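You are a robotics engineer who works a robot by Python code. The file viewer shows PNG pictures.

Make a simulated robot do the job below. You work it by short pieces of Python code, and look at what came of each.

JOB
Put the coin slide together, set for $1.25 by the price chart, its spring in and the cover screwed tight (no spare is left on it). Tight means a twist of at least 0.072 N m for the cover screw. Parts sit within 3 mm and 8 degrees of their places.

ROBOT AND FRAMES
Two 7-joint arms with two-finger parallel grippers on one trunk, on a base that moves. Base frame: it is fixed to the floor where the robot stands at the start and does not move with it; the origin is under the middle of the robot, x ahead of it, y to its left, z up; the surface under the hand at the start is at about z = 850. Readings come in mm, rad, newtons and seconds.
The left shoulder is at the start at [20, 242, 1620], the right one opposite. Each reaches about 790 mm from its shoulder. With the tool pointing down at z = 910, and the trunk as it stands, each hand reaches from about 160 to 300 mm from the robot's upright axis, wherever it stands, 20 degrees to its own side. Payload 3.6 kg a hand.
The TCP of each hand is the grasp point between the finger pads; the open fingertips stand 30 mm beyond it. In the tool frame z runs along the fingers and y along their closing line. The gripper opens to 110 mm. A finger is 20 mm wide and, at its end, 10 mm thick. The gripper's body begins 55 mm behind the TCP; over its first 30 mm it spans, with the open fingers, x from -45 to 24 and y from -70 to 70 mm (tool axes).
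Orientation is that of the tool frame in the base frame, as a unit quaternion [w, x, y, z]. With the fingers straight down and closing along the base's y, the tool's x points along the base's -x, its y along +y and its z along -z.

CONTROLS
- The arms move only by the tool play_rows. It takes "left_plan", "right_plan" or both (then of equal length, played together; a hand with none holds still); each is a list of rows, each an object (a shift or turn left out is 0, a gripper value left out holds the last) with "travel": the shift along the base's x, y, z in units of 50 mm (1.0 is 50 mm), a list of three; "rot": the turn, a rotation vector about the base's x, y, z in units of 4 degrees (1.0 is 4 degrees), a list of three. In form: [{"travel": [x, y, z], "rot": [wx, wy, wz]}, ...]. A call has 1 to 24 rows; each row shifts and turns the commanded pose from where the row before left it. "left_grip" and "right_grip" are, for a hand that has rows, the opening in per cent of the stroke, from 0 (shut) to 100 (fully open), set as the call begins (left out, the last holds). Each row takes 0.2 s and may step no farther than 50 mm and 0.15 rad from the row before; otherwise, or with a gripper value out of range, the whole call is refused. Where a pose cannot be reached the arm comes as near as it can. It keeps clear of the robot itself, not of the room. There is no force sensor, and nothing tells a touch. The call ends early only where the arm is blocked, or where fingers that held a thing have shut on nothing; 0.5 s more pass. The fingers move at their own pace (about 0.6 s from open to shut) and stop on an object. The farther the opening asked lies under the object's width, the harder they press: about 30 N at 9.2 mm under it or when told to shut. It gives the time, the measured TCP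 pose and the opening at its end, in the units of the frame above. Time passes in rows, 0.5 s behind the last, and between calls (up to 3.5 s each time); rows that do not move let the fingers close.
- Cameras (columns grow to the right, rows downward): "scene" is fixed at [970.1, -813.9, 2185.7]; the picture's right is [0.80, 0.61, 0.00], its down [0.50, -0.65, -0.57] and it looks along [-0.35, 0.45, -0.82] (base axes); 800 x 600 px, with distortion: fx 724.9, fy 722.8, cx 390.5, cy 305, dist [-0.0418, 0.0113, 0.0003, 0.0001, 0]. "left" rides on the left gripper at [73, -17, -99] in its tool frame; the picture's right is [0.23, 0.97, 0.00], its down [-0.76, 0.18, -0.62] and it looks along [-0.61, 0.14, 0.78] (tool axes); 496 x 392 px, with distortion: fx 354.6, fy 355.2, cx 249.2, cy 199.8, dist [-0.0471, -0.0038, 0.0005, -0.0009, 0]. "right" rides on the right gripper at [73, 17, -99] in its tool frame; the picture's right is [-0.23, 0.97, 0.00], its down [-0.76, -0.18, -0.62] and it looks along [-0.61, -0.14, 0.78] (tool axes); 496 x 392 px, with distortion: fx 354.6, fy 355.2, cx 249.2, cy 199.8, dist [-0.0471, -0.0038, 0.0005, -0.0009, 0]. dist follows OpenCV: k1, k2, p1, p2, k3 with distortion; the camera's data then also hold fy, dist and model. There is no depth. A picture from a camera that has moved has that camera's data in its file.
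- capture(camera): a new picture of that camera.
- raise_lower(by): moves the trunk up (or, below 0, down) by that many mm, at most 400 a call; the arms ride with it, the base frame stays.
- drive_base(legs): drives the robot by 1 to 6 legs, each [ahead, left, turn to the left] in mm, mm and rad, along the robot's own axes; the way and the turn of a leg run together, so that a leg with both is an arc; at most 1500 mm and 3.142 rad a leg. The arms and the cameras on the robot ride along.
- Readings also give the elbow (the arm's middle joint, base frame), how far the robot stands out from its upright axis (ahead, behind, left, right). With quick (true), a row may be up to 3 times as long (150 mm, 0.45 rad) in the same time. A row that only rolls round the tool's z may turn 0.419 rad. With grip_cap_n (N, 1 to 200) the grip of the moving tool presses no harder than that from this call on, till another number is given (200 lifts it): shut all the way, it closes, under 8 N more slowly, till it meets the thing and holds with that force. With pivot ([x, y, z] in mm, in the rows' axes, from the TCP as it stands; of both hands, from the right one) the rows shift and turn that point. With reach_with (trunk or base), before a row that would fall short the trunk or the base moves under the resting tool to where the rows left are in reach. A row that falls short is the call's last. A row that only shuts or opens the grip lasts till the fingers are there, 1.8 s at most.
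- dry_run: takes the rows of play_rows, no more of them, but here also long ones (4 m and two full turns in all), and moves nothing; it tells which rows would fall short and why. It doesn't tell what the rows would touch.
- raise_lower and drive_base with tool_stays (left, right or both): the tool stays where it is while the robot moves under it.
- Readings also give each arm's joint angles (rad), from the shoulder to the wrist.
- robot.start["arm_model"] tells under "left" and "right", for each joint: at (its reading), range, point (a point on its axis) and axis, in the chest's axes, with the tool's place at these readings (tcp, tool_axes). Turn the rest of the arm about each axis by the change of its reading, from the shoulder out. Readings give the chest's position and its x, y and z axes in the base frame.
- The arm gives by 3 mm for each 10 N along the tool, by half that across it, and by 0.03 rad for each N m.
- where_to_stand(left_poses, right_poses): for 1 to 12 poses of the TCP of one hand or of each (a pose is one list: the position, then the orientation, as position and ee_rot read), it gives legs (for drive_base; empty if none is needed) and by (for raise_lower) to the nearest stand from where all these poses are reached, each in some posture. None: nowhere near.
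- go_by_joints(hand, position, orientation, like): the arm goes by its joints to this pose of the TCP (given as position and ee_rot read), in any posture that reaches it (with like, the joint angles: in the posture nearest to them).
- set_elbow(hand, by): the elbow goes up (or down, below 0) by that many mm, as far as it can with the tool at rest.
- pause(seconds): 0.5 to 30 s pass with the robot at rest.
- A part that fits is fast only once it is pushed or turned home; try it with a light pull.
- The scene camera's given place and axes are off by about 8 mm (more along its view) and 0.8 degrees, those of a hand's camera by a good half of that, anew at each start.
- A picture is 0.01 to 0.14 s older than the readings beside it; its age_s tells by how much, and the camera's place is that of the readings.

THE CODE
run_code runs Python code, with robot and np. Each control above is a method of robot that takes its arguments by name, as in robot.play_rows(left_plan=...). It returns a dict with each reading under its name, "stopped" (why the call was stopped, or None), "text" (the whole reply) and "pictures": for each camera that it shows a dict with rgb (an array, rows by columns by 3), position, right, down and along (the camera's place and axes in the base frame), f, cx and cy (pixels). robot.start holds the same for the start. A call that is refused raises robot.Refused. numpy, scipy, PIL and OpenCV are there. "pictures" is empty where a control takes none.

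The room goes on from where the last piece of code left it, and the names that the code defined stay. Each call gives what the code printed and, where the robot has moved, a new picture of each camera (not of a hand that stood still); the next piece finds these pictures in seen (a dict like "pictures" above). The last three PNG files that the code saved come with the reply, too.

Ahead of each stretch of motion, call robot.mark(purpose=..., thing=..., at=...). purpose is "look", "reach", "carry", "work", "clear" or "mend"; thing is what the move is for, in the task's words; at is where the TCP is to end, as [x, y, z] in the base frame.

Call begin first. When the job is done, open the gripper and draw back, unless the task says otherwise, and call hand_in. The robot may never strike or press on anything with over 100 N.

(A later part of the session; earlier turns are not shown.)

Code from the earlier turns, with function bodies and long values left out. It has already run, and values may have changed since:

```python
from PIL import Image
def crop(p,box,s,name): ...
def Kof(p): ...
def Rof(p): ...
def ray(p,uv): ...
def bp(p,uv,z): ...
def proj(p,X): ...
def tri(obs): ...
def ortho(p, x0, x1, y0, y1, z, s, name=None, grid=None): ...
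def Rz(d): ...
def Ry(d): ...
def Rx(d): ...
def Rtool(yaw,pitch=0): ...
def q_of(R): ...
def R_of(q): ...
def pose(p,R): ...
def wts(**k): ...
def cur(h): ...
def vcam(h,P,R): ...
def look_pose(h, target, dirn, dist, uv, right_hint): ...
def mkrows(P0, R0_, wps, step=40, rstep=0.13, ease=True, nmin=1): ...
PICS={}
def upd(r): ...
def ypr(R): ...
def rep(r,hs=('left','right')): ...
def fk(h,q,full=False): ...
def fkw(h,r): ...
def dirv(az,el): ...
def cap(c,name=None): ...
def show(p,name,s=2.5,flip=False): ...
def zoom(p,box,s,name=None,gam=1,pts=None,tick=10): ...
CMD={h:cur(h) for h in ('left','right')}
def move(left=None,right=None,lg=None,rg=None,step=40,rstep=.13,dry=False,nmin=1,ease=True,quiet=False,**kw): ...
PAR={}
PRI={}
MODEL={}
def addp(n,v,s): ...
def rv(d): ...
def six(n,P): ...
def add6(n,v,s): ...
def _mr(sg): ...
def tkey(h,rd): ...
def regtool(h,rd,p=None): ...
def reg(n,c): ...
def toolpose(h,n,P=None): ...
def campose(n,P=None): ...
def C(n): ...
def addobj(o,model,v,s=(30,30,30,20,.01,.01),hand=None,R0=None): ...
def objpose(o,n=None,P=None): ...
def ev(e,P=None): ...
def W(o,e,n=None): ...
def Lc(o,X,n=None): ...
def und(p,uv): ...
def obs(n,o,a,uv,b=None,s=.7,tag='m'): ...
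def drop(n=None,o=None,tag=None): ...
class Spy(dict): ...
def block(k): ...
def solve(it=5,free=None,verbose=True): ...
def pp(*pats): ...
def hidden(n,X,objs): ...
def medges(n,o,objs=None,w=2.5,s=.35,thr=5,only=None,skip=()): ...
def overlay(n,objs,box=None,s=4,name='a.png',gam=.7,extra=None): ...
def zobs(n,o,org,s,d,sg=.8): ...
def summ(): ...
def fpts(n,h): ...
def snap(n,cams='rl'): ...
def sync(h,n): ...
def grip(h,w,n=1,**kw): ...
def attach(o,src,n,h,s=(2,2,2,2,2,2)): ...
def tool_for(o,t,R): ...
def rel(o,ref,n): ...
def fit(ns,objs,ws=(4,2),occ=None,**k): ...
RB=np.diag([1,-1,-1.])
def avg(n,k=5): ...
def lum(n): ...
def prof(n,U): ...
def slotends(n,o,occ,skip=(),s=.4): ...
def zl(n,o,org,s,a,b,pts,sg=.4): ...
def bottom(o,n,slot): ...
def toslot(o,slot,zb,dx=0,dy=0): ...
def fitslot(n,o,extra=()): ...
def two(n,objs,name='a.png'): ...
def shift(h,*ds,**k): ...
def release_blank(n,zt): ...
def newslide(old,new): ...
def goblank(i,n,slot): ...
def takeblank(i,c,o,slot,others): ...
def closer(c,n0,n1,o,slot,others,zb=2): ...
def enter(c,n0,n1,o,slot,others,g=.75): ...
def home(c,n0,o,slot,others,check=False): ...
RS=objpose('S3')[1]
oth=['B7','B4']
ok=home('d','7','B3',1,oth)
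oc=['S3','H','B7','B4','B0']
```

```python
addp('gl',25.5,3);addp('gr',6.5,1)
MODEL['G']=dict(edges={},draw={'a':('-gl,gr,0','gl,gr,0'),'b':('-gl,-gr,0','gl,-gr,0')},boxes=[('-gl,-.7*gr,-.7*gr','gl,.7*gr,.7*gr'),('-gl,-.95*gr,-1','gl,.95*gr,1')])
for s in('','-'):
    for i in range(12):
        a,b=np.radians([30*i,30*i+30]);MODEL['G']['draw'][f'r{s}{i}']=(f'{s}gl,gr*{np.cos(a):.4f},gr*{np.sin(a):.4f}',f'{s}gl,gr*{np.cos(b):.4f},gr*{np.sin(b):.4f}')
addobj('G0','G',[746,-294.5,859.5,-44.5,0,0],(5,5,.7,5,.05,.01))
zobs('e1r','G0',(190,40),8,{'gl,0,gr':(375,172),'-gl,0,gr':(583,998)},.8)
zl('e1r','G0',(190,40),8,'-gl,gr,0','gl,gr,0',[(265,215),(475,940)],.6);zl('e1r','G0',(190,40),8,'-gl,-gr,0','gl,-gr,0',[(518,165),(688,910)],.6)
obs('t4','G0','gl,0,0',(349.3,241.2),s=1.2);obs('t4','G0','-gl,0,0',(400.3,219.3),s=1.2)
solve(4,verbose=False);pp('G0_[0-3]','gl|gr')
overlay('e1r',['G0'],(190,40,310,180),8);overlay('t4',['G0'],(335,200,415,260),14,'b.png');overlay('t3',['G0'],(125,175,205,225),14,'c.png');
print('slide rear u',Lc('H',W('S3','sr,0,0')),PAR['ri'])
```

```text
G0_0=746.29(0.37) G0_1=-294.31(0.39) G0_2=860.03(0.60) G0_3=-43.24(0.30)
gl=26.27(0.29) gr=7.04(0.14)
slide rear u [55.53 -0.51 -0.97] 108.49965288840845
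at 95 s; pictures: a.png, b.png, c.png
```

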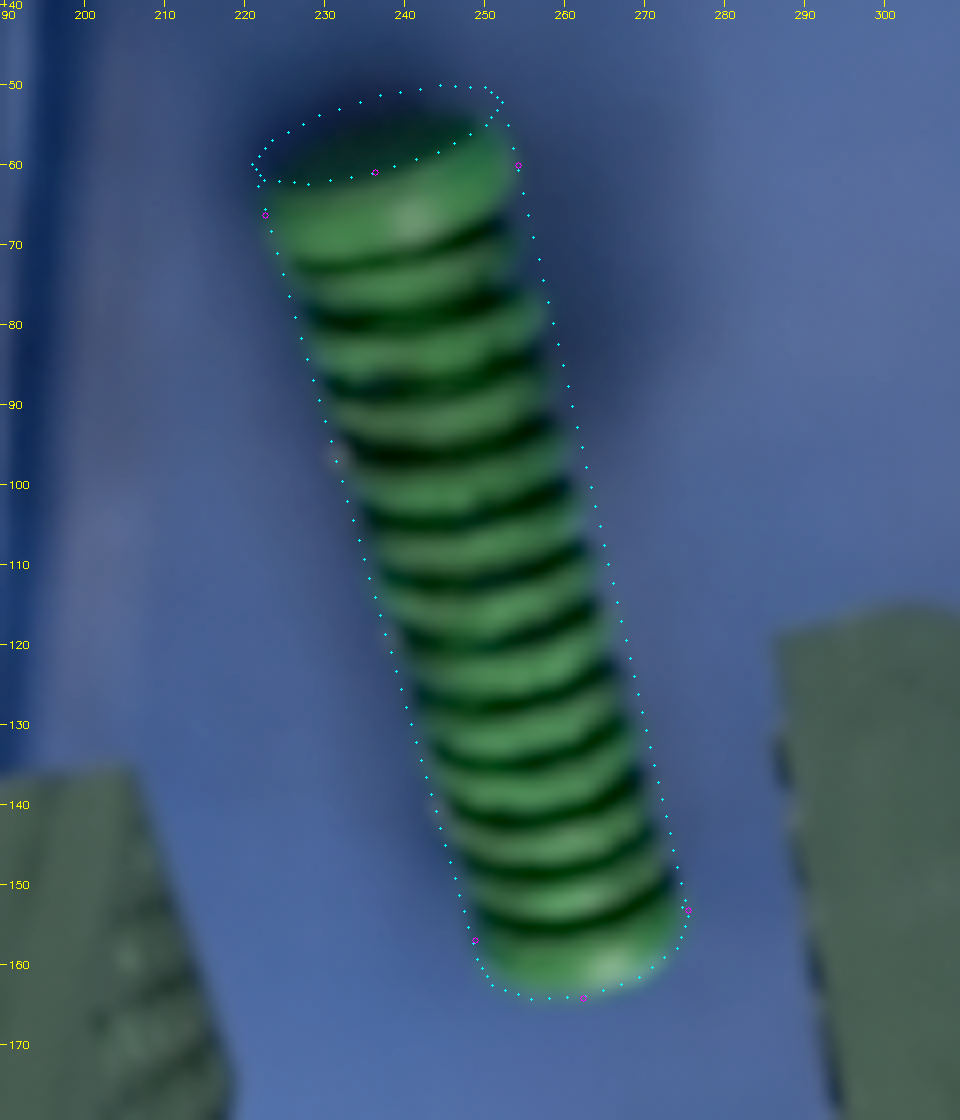

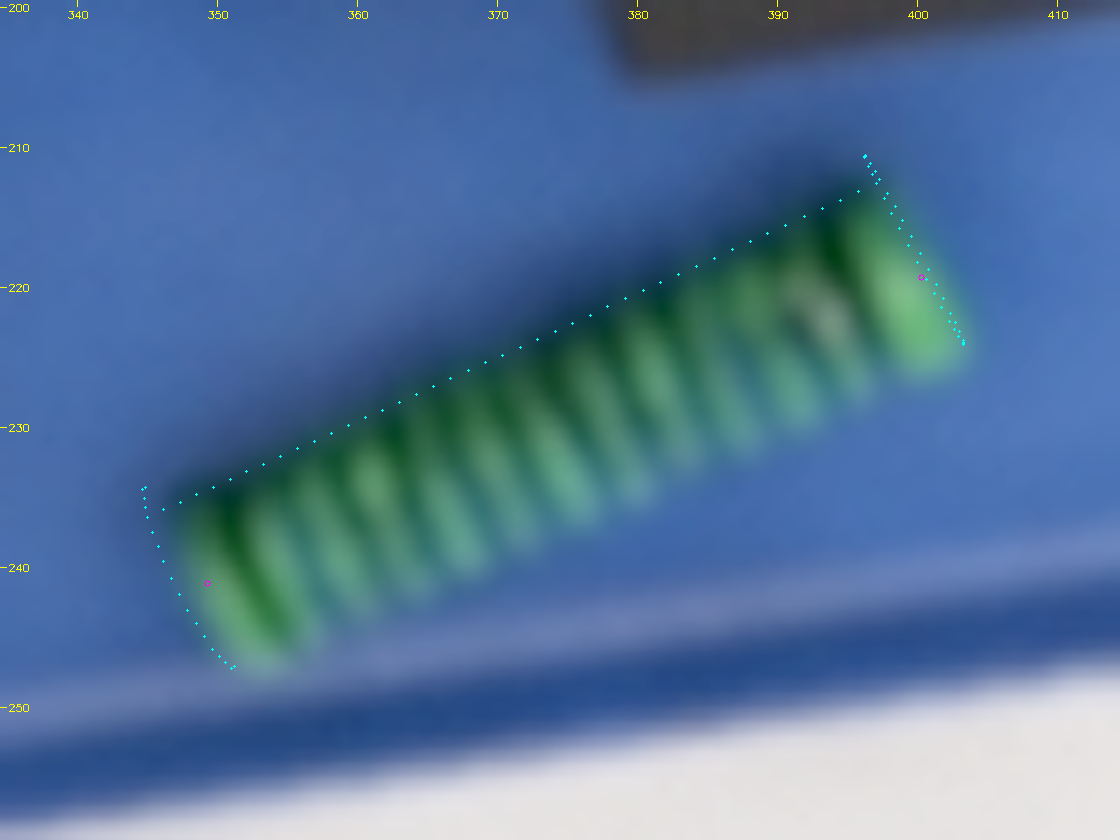

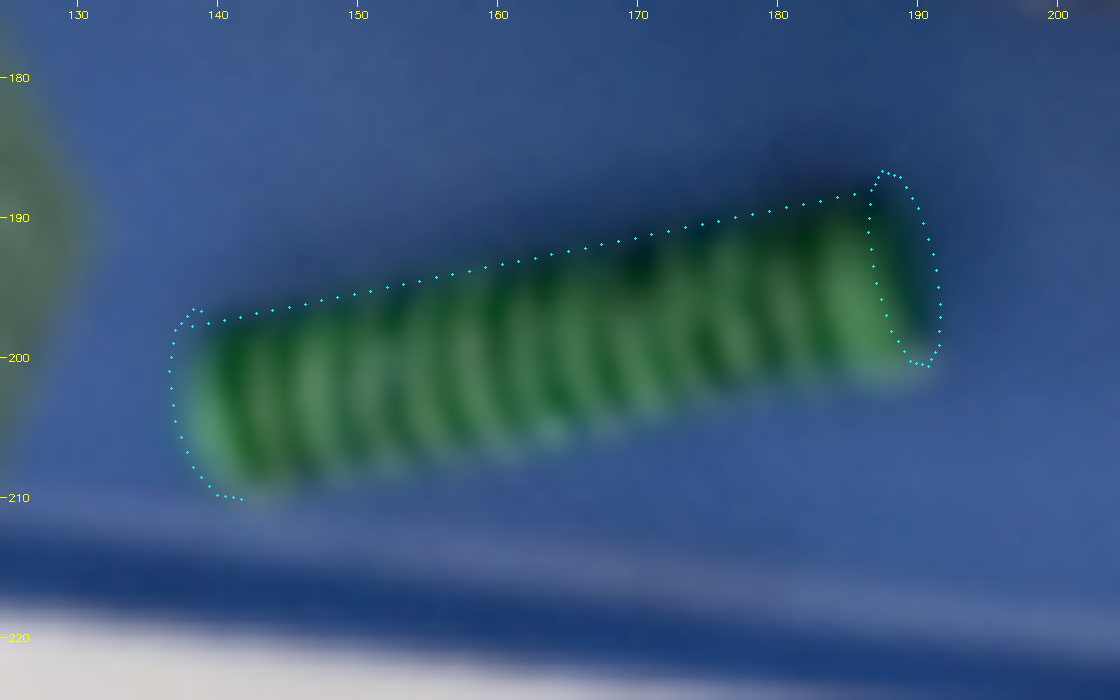

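```python
sync('right','e1r');G=W('G0',[-3.5,0,0]);G[2]=885.2;yg=PAR['G0_3']+180
r=move(right=[(G,Rtool(yg))],step=15);snap('e2','r');avg('e2r',3)
fit(['e2r'],['C0']);print(Lc('G0',toolpose('right','e2r')[0]),toolpose('right','e2r')[0])
overlay('e2r',['G0','C0'],(150,40,496,260),4);
```

```text
sync right [ 0.17  0.49 -0.47] [-0.28 -0.06  0.25]
t 95.8 stopped None base [37.5, -100.2, 0.794] chest [55.9, -80.8, 1285.8]
  right [743.1, -292.3, 886.5] [136.67  -0.     0.  ] w 29.6 q [0.262, 1.096, -0.194, 1.084, 1.637, -1.642, -1.449]
  err [-0.64 -0.39  1.3 ] fk err [-1.66 -0.45  1.26] rot [ 0.    0.   -0.08]
[-3.64  0.01 25.54] [ 743.56 -291.83  885.59]
at 96 s; pictures: scene, right, a.png
```

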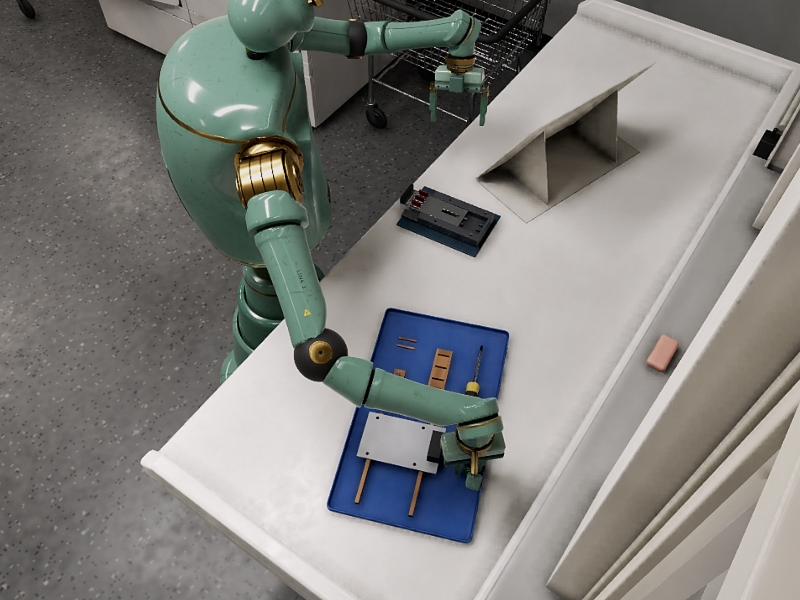

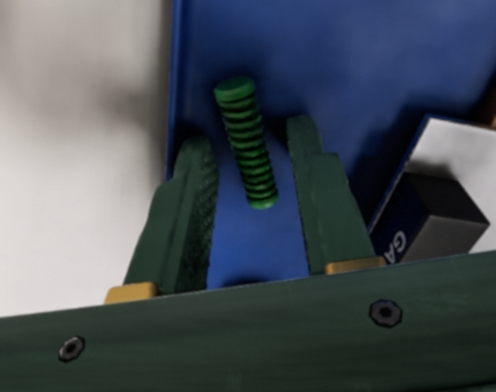

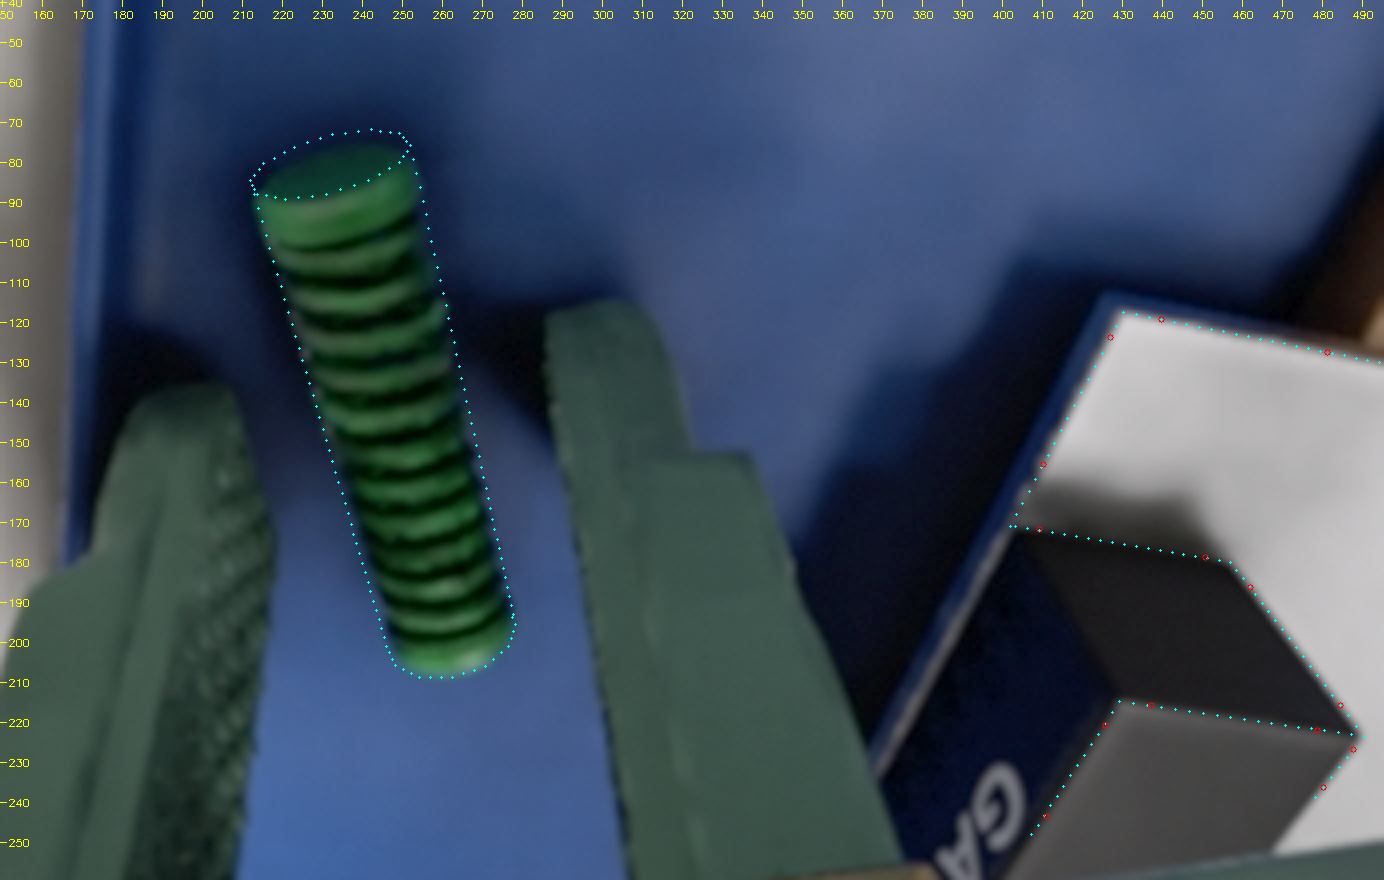

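```python
grip('right',0);snap('e3','r')
robot.mark(purpose='carry',thing='spring',at=W('H',[78.5,0,18]).tolist())
r=shift('right',[0,0,50],step=25);snap('e4','r')
w=r['right_gripper_width'];assert 9<w<15,w
yh=PAR['H_3']+180;T=W('H',[78.5,0,25.5+7+14])
wp=[([690,-200,965],Rtool(145)),([450,170,965],Rtool(184)),(T+[6,-8,20],Rtool(yh)),(T,Rtool(yh))]
r=move(right=wp,step=45);snap('e5','rl');avg('e5r');avg('e5l')
addobj('G1','G',[3.6,0,25.5,0,0,0],(.7,.2,.7,.3,.7,.01),hand='right',R0=RB)
oc=['S3','H','B7','B4','B0','G1']
fit(['e5r','e5l'],['S3','H'],occ=oc);rel('G1','H','e5r');print('slide rear u',Lc('H',W('S3','sr,0,0')),PAR['ri'])
overlay('e5r',oc,(90,0,390,240),5,gam=.55);overlay('e5l',oc,(240,150,345,235),13,'b.png',gam=.55);
```

```text
grip right 12.8 None [743.4, -292.1, 887.0] t 96.3
t 97.5 stopped None base [37.5, -100.2, 0.794] chest [56.0, -80.7, 1285.8]
  right [743.9, -293.4, 936.9] [136.57  -0.04   0.11] w 12.8 q [0.215, 1.21, -0.159, 1.206, 1.765, -1.73, -1.346]
  err [ 0.16 -1.49  1.7 ] fk err [-0.87 -1.5   2.63] rot [-0.11  0.04 -0.19]
t 101.9 stopped None base [37.5, -100.1, 0.794] chest [56.0, -79.5, 1284.8]
  right [398.4, 226.6, 928.2] [-171.4    -0.12   -0.11] w 12.8 q [0.909, 0.079, -0.96, 1.306, 1.482, -2.199, -0.822]
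  err [ 0.58 -0.53 -0.15] fk err [-1.24 -0.84  1.38] rot [ 0.12 -0.11 -0.35]
G1 in H [80.98  0.11 20.45] ypr [-0.36  0.06  0.04]
slide rear u [55.53 -0.52 -0.97] 108.52154819411372
at 102 s; pictures: scene, right, a.png, b.png
```

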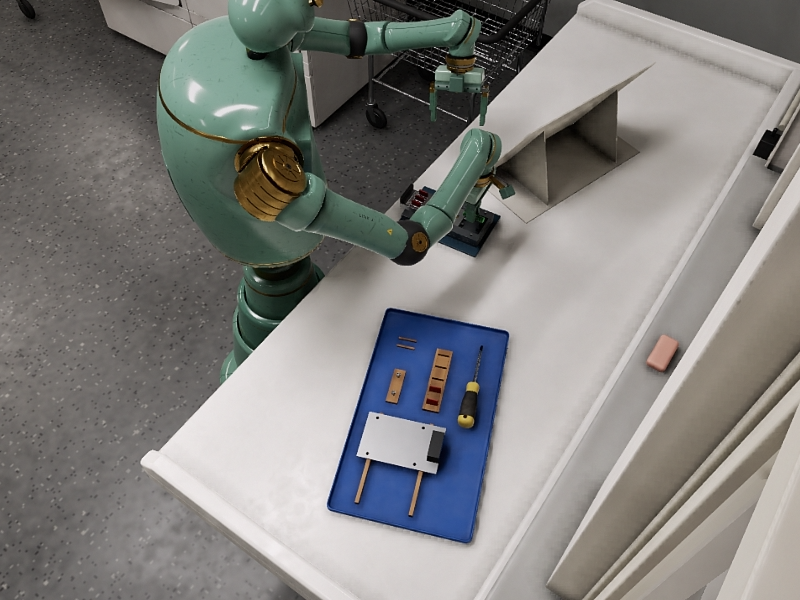

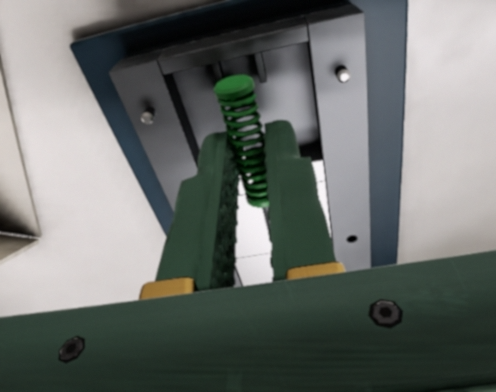

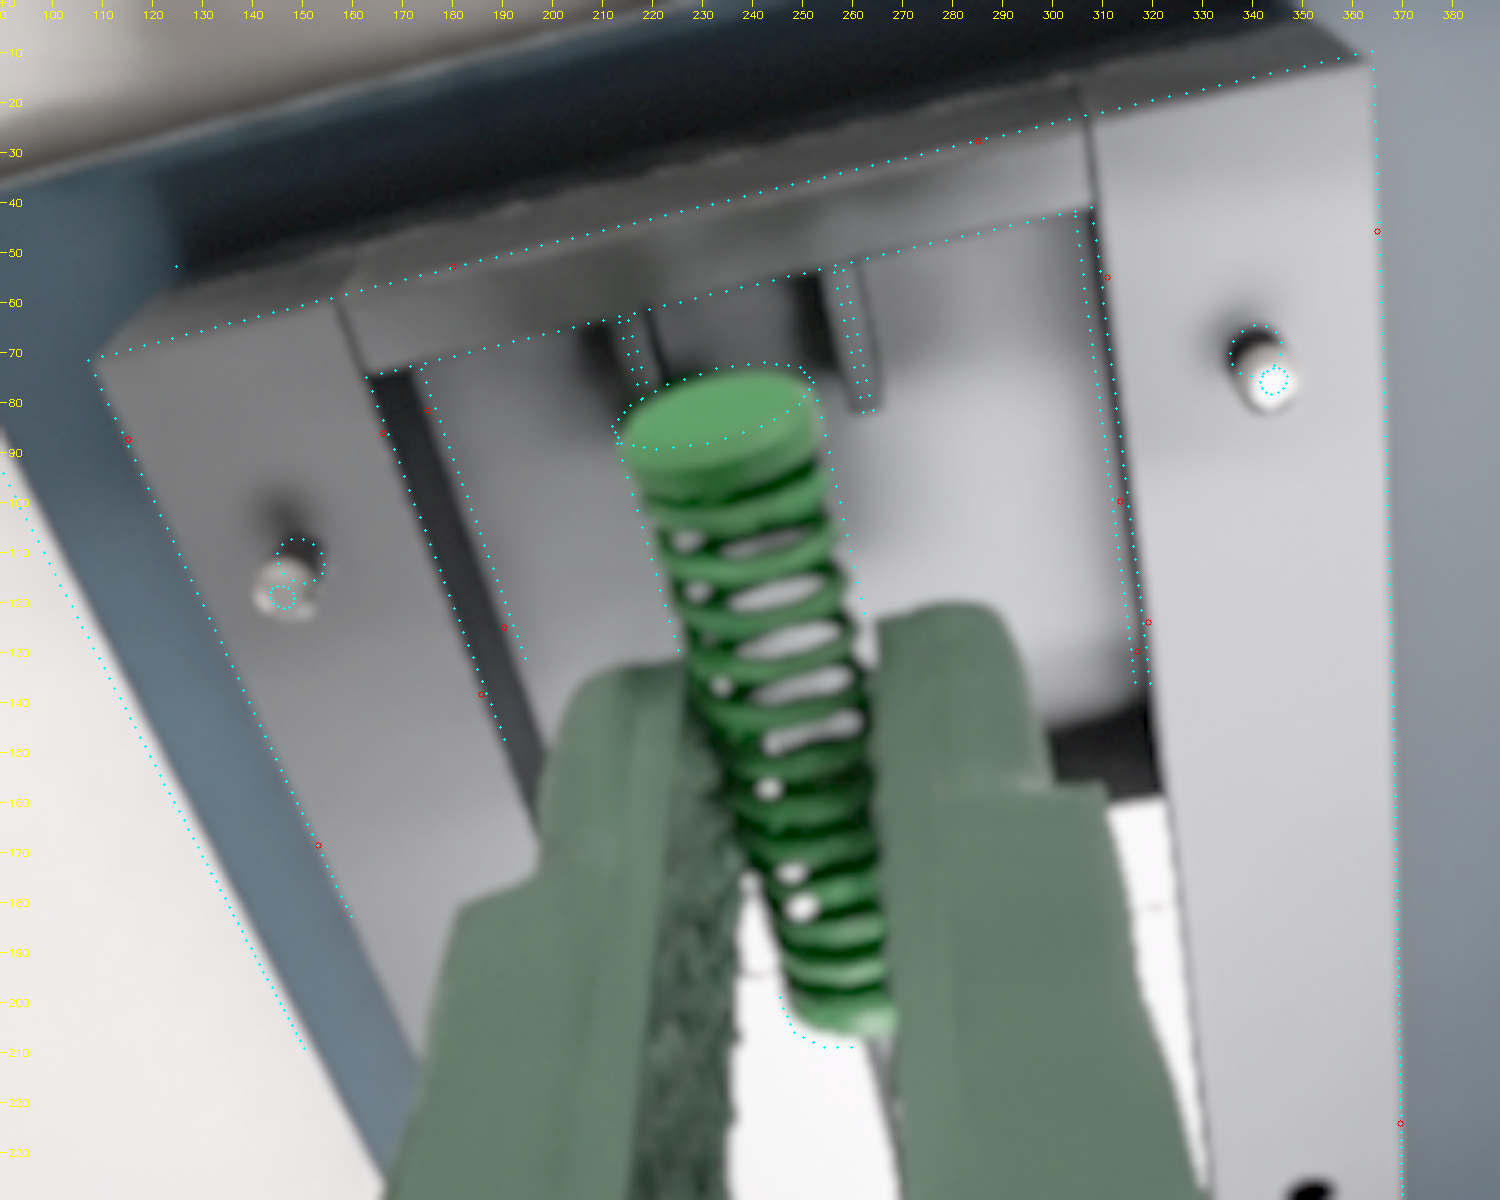

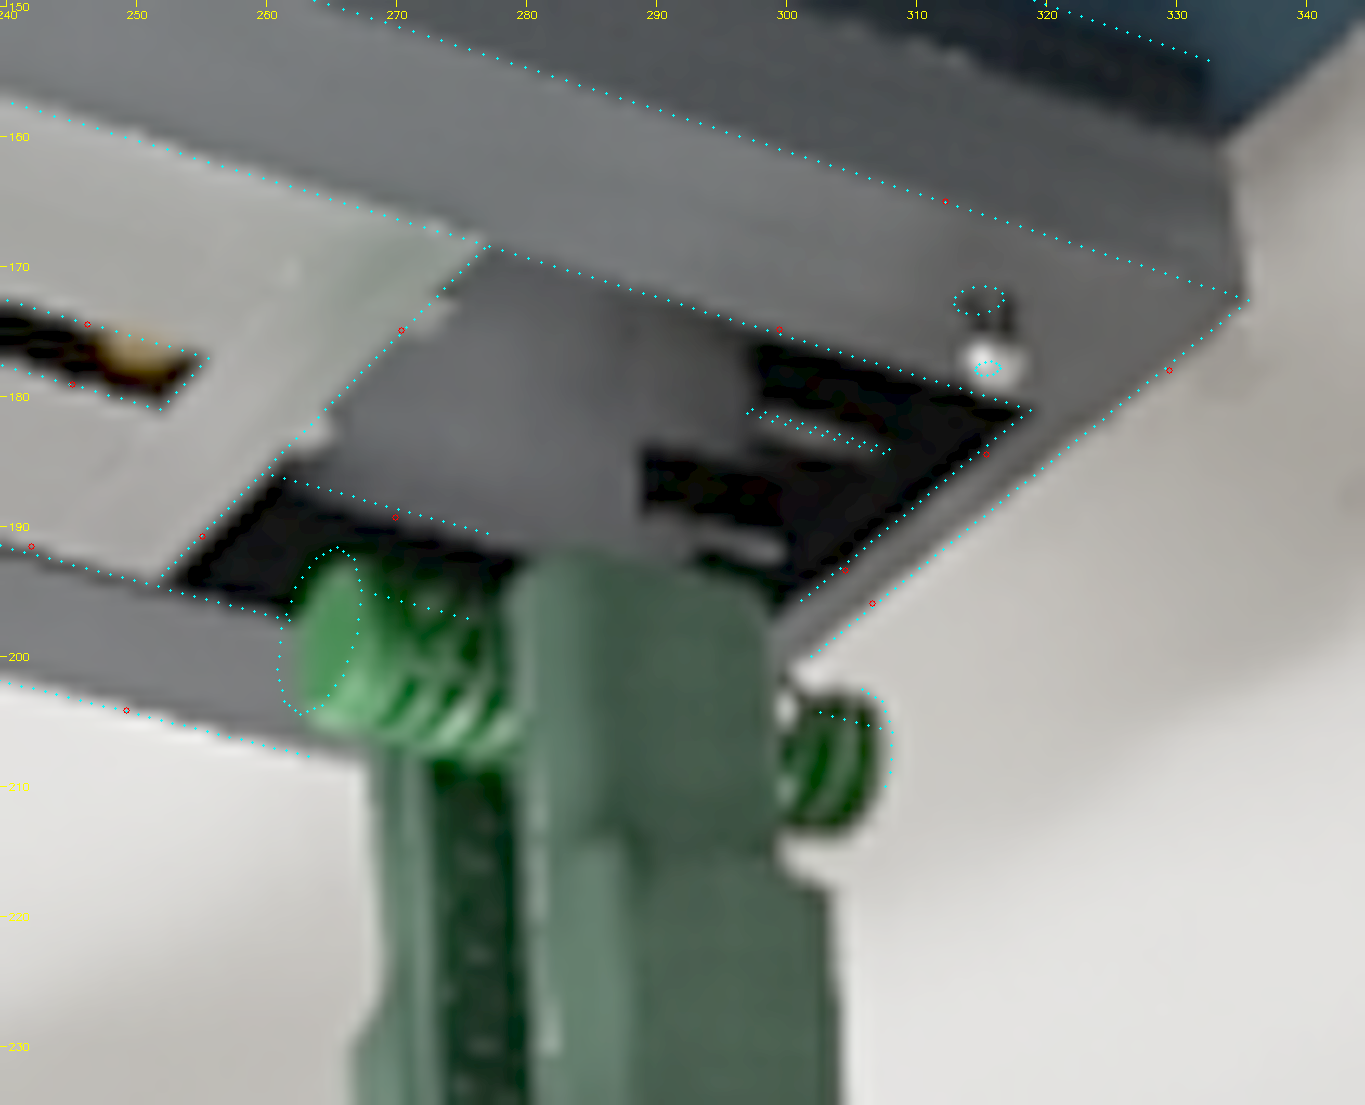

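```python
drop(o='G0');PRI['gr']=(6.5,.2)
zobs('e5r','G1',(90,0),5,{'gl,0,0':(716,422),'-gl,0,gr':(860,1038)},.7)
zobs('e5l','G1',(240,150),13,{'-gl,0,0':(332,648)},.6)
zl('e5l','G1',(240,150),13,'gl,gr,-2','gl,gr,2',[(882,750)],.5)
zobs('e5r','H',(90,0),5,{'pu,hv,0':(300,561),'pu,-hv,0':(1256,352),'pu,hv,dh':(283,594),'pu,-hv,dh':(1274,385)},.9)
solve(4,verbose=False);pp('G1_.','gl|gr|dh');b,e=rel('G1','H','e5r')
sync('right','e5r');uc=(55.5+PAR['ri'])/2
r=move(right=[tool_for('G1',W('H',[uc,-.15,8.5]),objpose('H')[1])],step=5);snap('e6','rl')
fit(['e6r','e6l'],['S3','H'],occ=oc);b,e=rel('G1','H','e6r')
overlay('e6r',oc,(90,0,390,240),5,gam=.55);overlay('e6l',oc,(240,150,345,235),13,'b.png',gam=.55);
```

```text
G1_0=3.68(0.29) G1_1=-0.04(0.14) G1_2=24.93(0.46) G1_3=-0.06(0.25) G1_4=0.26(0.65) G1_5=-0.00(0.01)
dh=6.72(0.48) gl=25.14(0.23) gr=6.51(0.19)
G1 in H [81.09  0.16 21.07] ypr [-0.4   0.32  0.05]
sync right [-1.04 -0.05 -0.44] [ 0.16 -0.05 -0.34]
t 103.0 stopped None base [37.5, -100.2, 0.794] chest [55.9, -79.4, 1284.8]
  right [399.8, 227.2, 915.8] [-170.82   -0.      0.  ] w 12.8 q [0.897, 0.075, -0.963, 1.272, 1.44, -2.15, -0.878]
  err [2.17 0.29 0.48] fk err [ 1.09 -0.68  1.62] rot [-0.16  0.38  0.16]
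G1 in H [82.65 -0.47  8.52] ypr [ 0.17  0.37 -0.12]
at 103 s; pictures: scene, right, a.png, b.png
```

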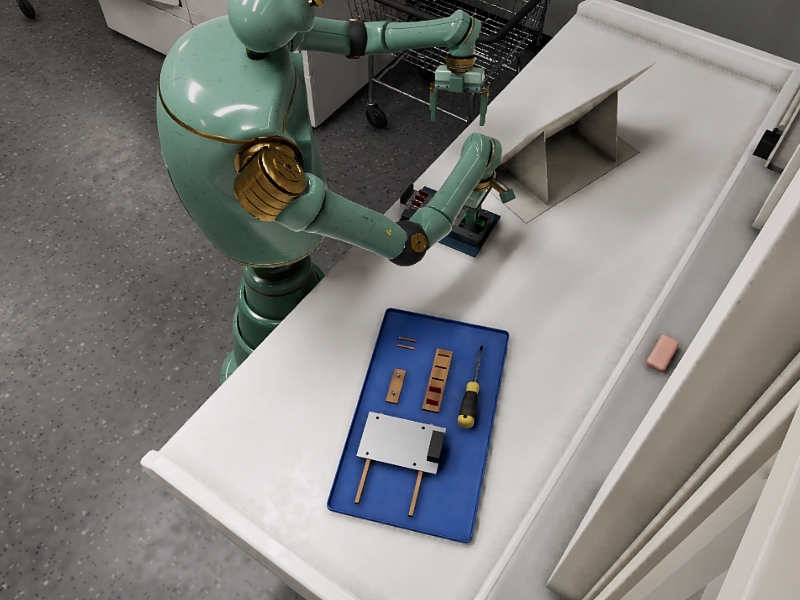

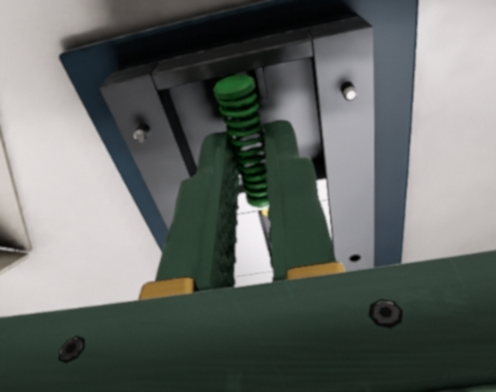

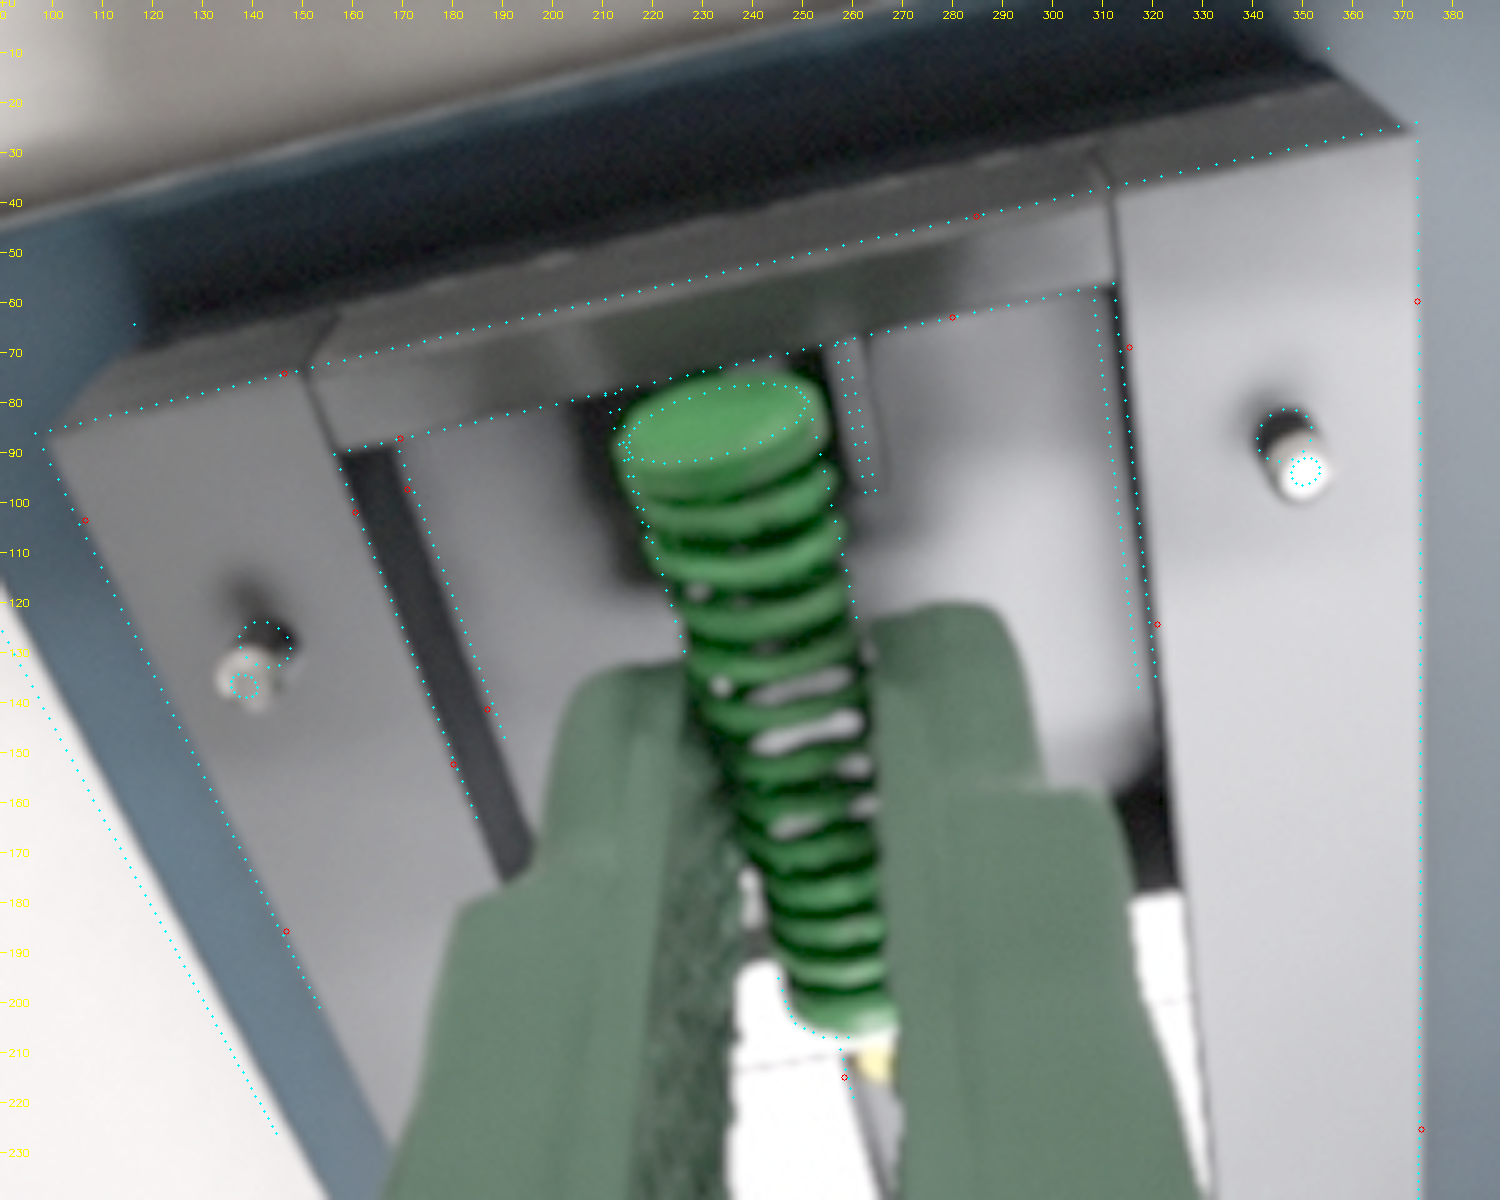

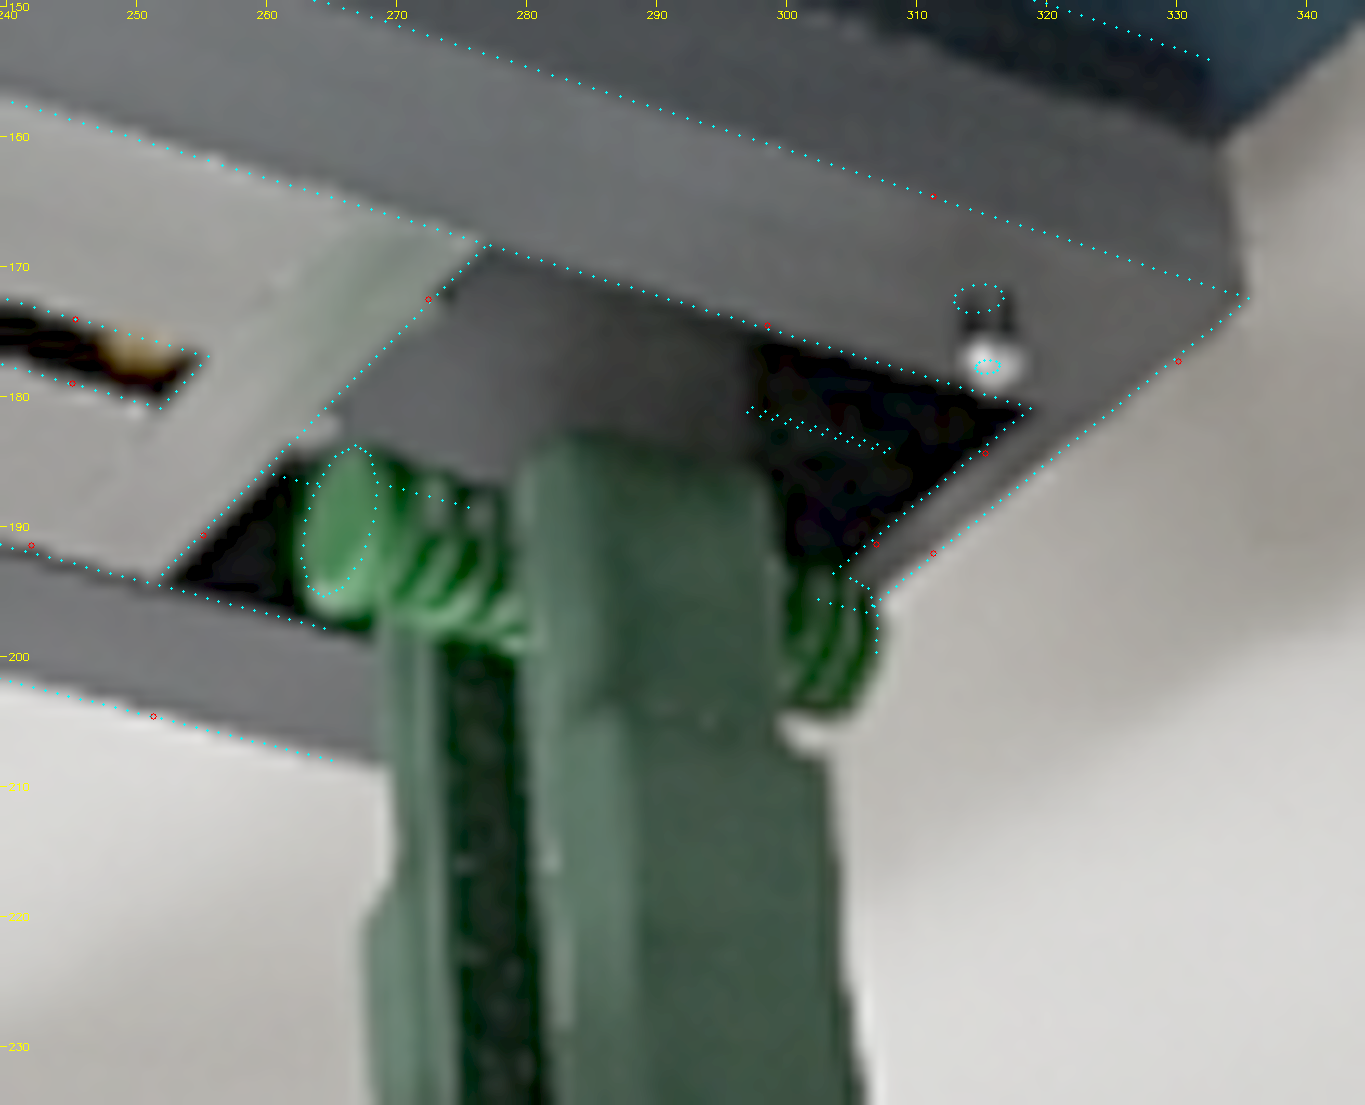

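```python
RH=objpose('H')[1];sync('right','e6r')
shift('right',RH@[-.65,.3,-1],RH@[-.65,.3,-6],step=2.5,ease=False);snap('e7','rl')
fit(['e7r','e7l'],['S3','H'],occ=oc);b,e=rel('G1','H','e7r')
dif=np.abs(PICS['e7r']['rgb'][190:215,245:265].astype(float)-PICS['e6r']['rgb'][190:215,245:265]).mean();print(dif)
overlay('e7r',oc,(90,0,390,240),5,gam=.55);overlay('e7l',oc,(240,150,345,235),13,'b.png',gam=.55);
```

```text
sync right [ 0.93 -0.17  0.05] [-0.18  0.34  0.17]
t 104.1 stopped None base [37.5, -100.2, 0.794] chest [55.9, -79.5, 1284.8]
  right [398.4, 227.0, 910.2] [-170.82   -0.      0.  ] w 12.8 q [0.89, 0.072, -0.969, 1.262, 1.421, -2.129, -0.894]
  err [0.52 0.05 0.83] fk err [-0.61 -0.94  1.57] rot [ 0.02  0.04 -0.01]
G1 in H [81.89 -0.31  3.1 ] ypr [ 0.18  0.44 -0.1 ]
12.855333333333334
at 104 s; pictures: scene, right, a.png, b.png
```

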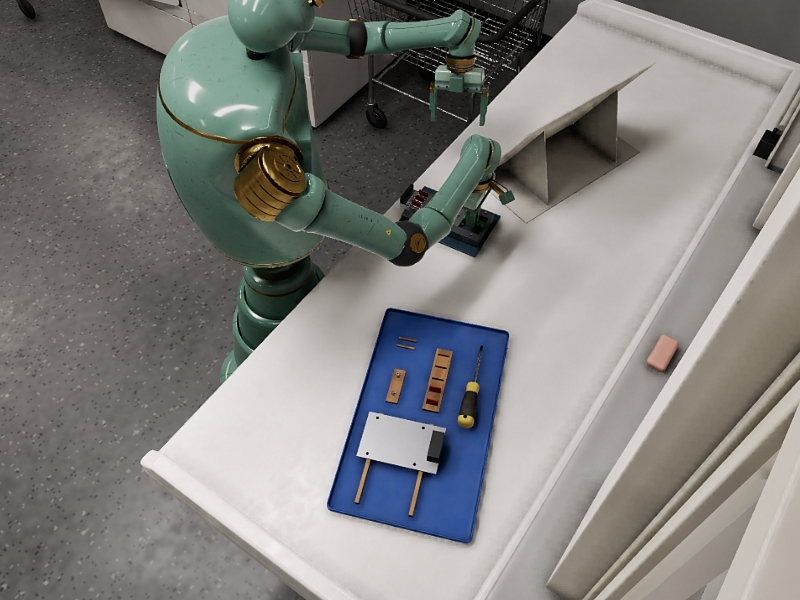

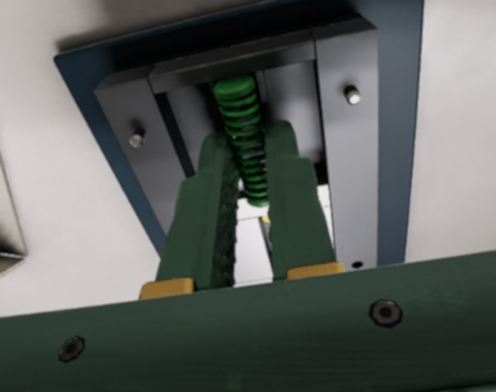

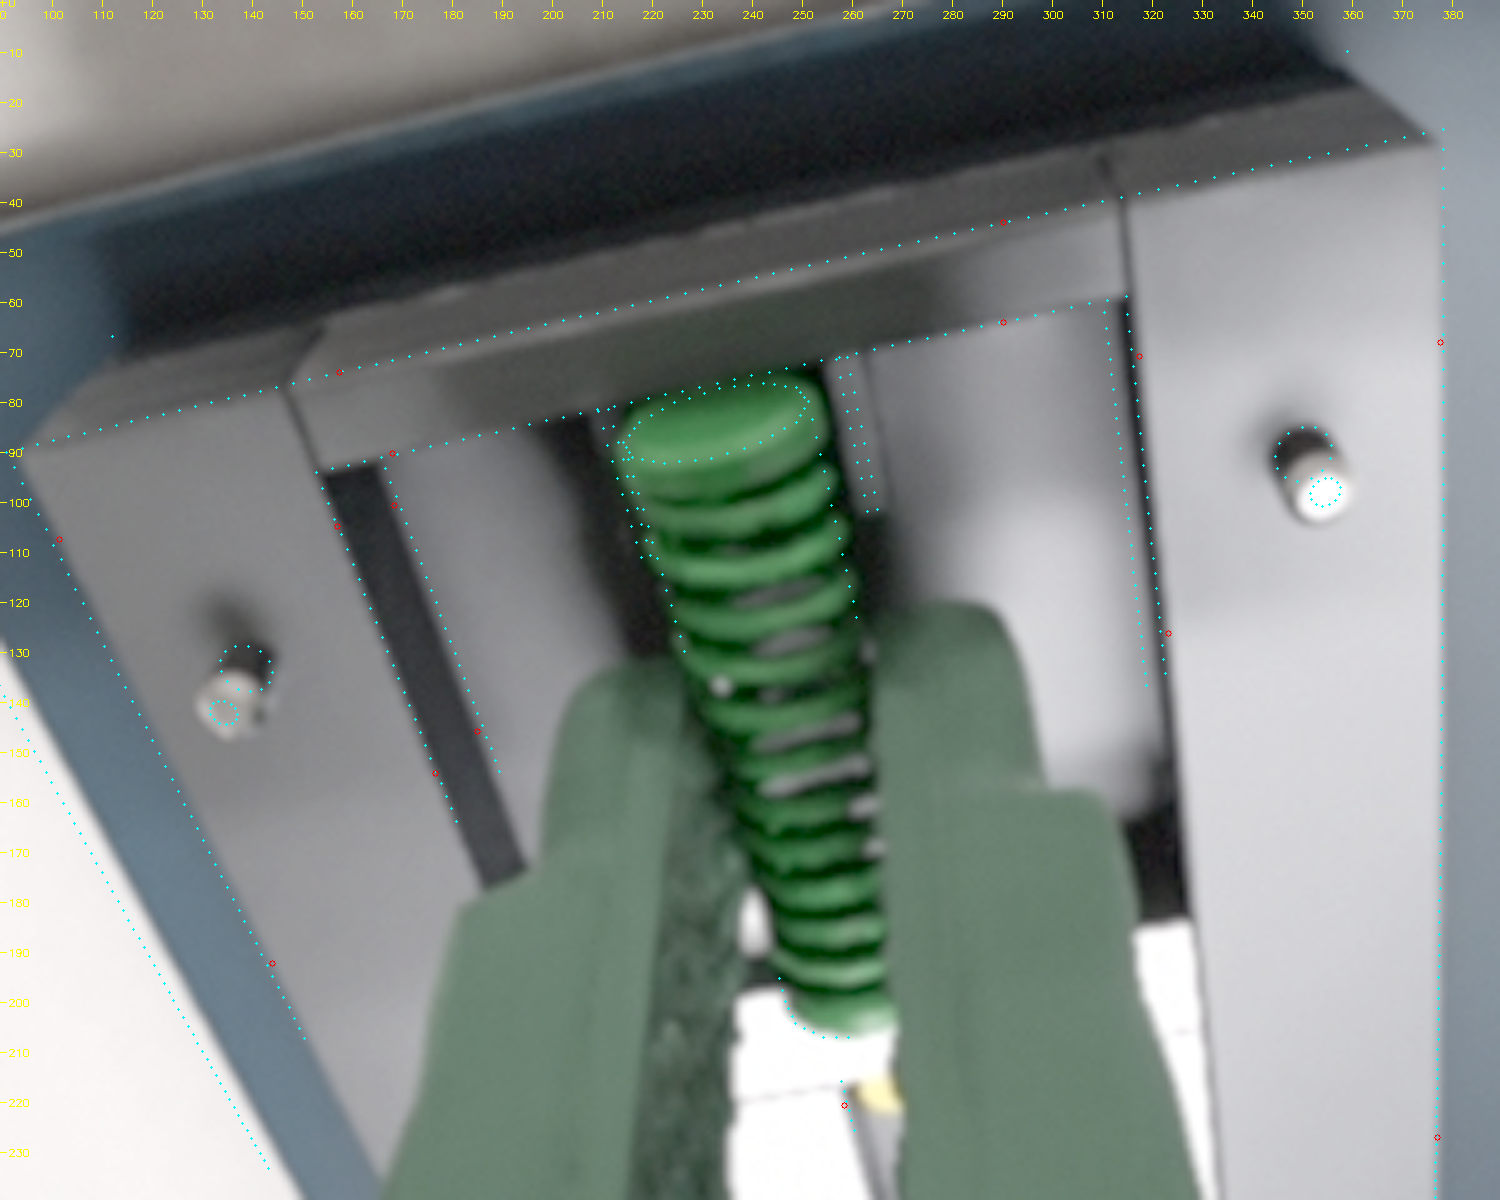

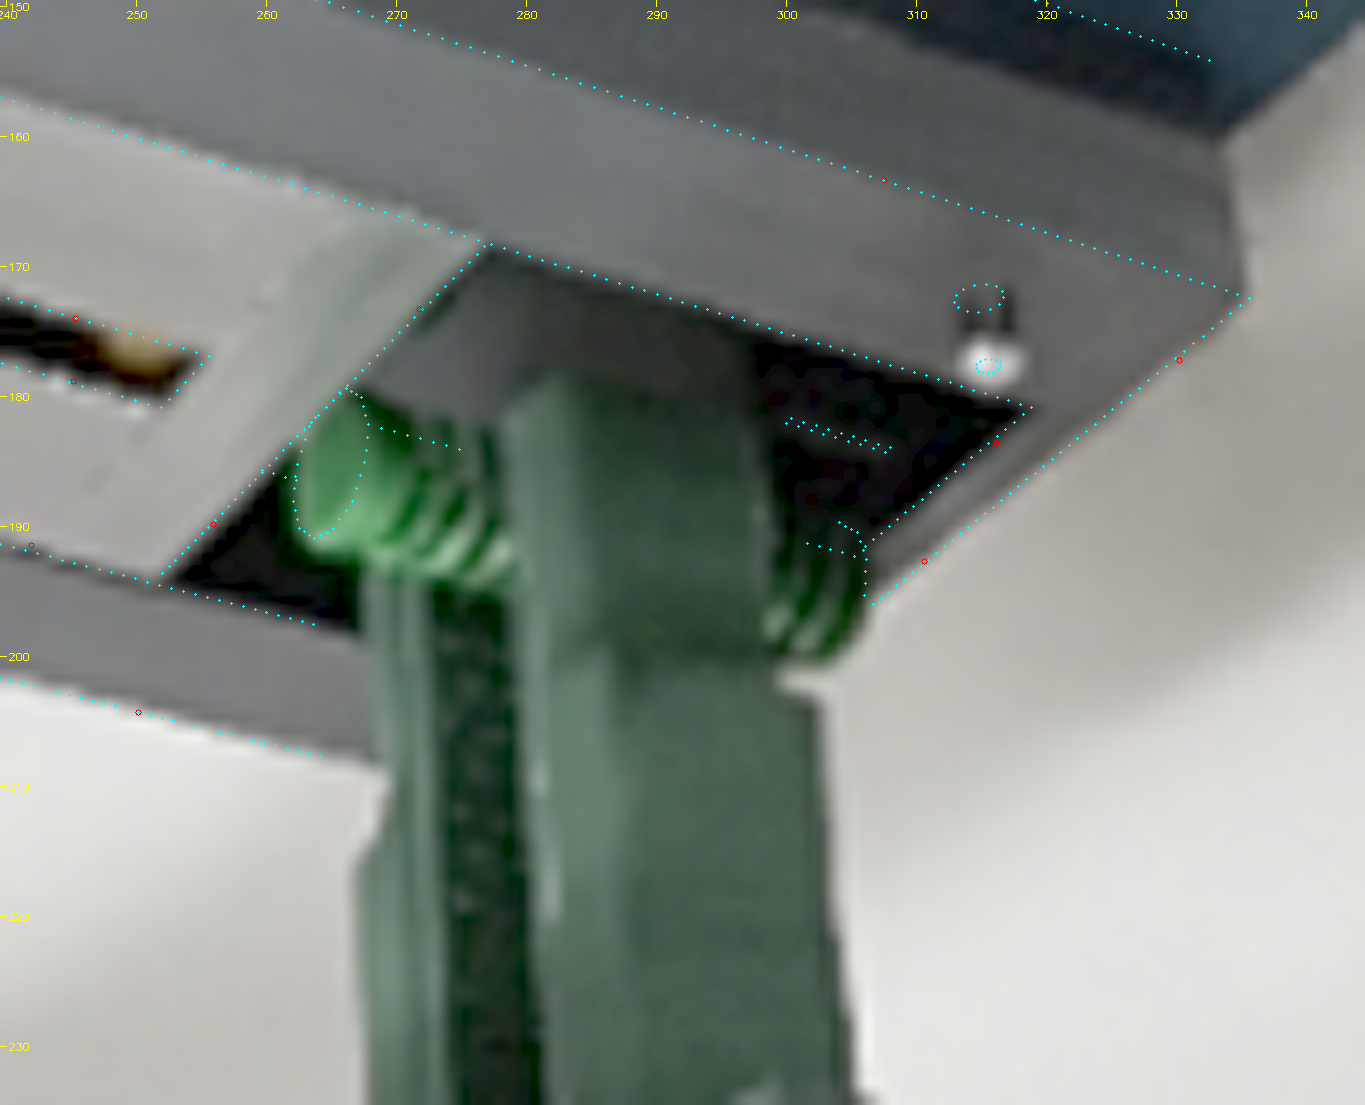

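```python
sync('right','e7r')
shift('right',RH@[0,.1,-10.8],step=3.6,ease=False);snap('e8','rl')
fit(['e8r','e8l'],['S3','H'],occ=oc);b,e=rel('G1','H','e8r')
assert b[2]<-6.3
P,R=CMD['right'];robot.mark(purpose='clear',thing='spring',at=(P+[0,0,50]).tolist())
grip('right',22);shift('right',[0,0,50],step=20);snap('e9','rl');avg('e9r',3)
addobj('G2','G',list(W('H',[82,0,-8.3]))+[PAR['H_3'],0,0]);oc=['S3','H','B7','B4','B0','G2']
fit(['e9r','e9l'],['S3','H'],occ=oc)
overlay('e9r',oc,(110,0,390,260),5,gam=.55);overlay('e9l',oc,(100,60,360,235),6,'b.png',gam=.55);
```

```text
sync right [-0.06 -0.19  0.59] [0.02 0.06 0.  ]
t 105.2 stopped None base [37.5, -100.2, 0.794] chest [55.9, -79.6, 1284.8]
  right [397.9, 226.0, 900.5] [-170.82   -0.      0.  ] w 12.8 q [0.88, 0.068, -0.974, 1.239, 1.386, -2.087, -0.927]
  err [ 0.07 -0.88  1.34] fk err [-0.3  -0.65  1.94] rot [-0.   -0.02 -0.01]
G1 in H [82.54 -0.7  -7.59] ypr [ 0.12  0.35 -0.06]
grip right 22.0 None [400.2, 225.6, 899.6] t 105.8
t 107.1 stopped None base [37.5, -100.2, 0.794] chest [56.0, -79.5, 1284.8]
  right [400.0, 226.8, 950.3] [-170.82   -0.      0.  ] w 22.0 q [0.942, 0.089, -0.962, 1.342, 1.562, -2.271, -0.761]
  err [ 2.17 -0.08  1.14] fk err [-0.14 -0.85  1.01] rot [-0.   -0.02 -0.01]
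at 107 s; pictures: scene, right, a.png, b.png
```

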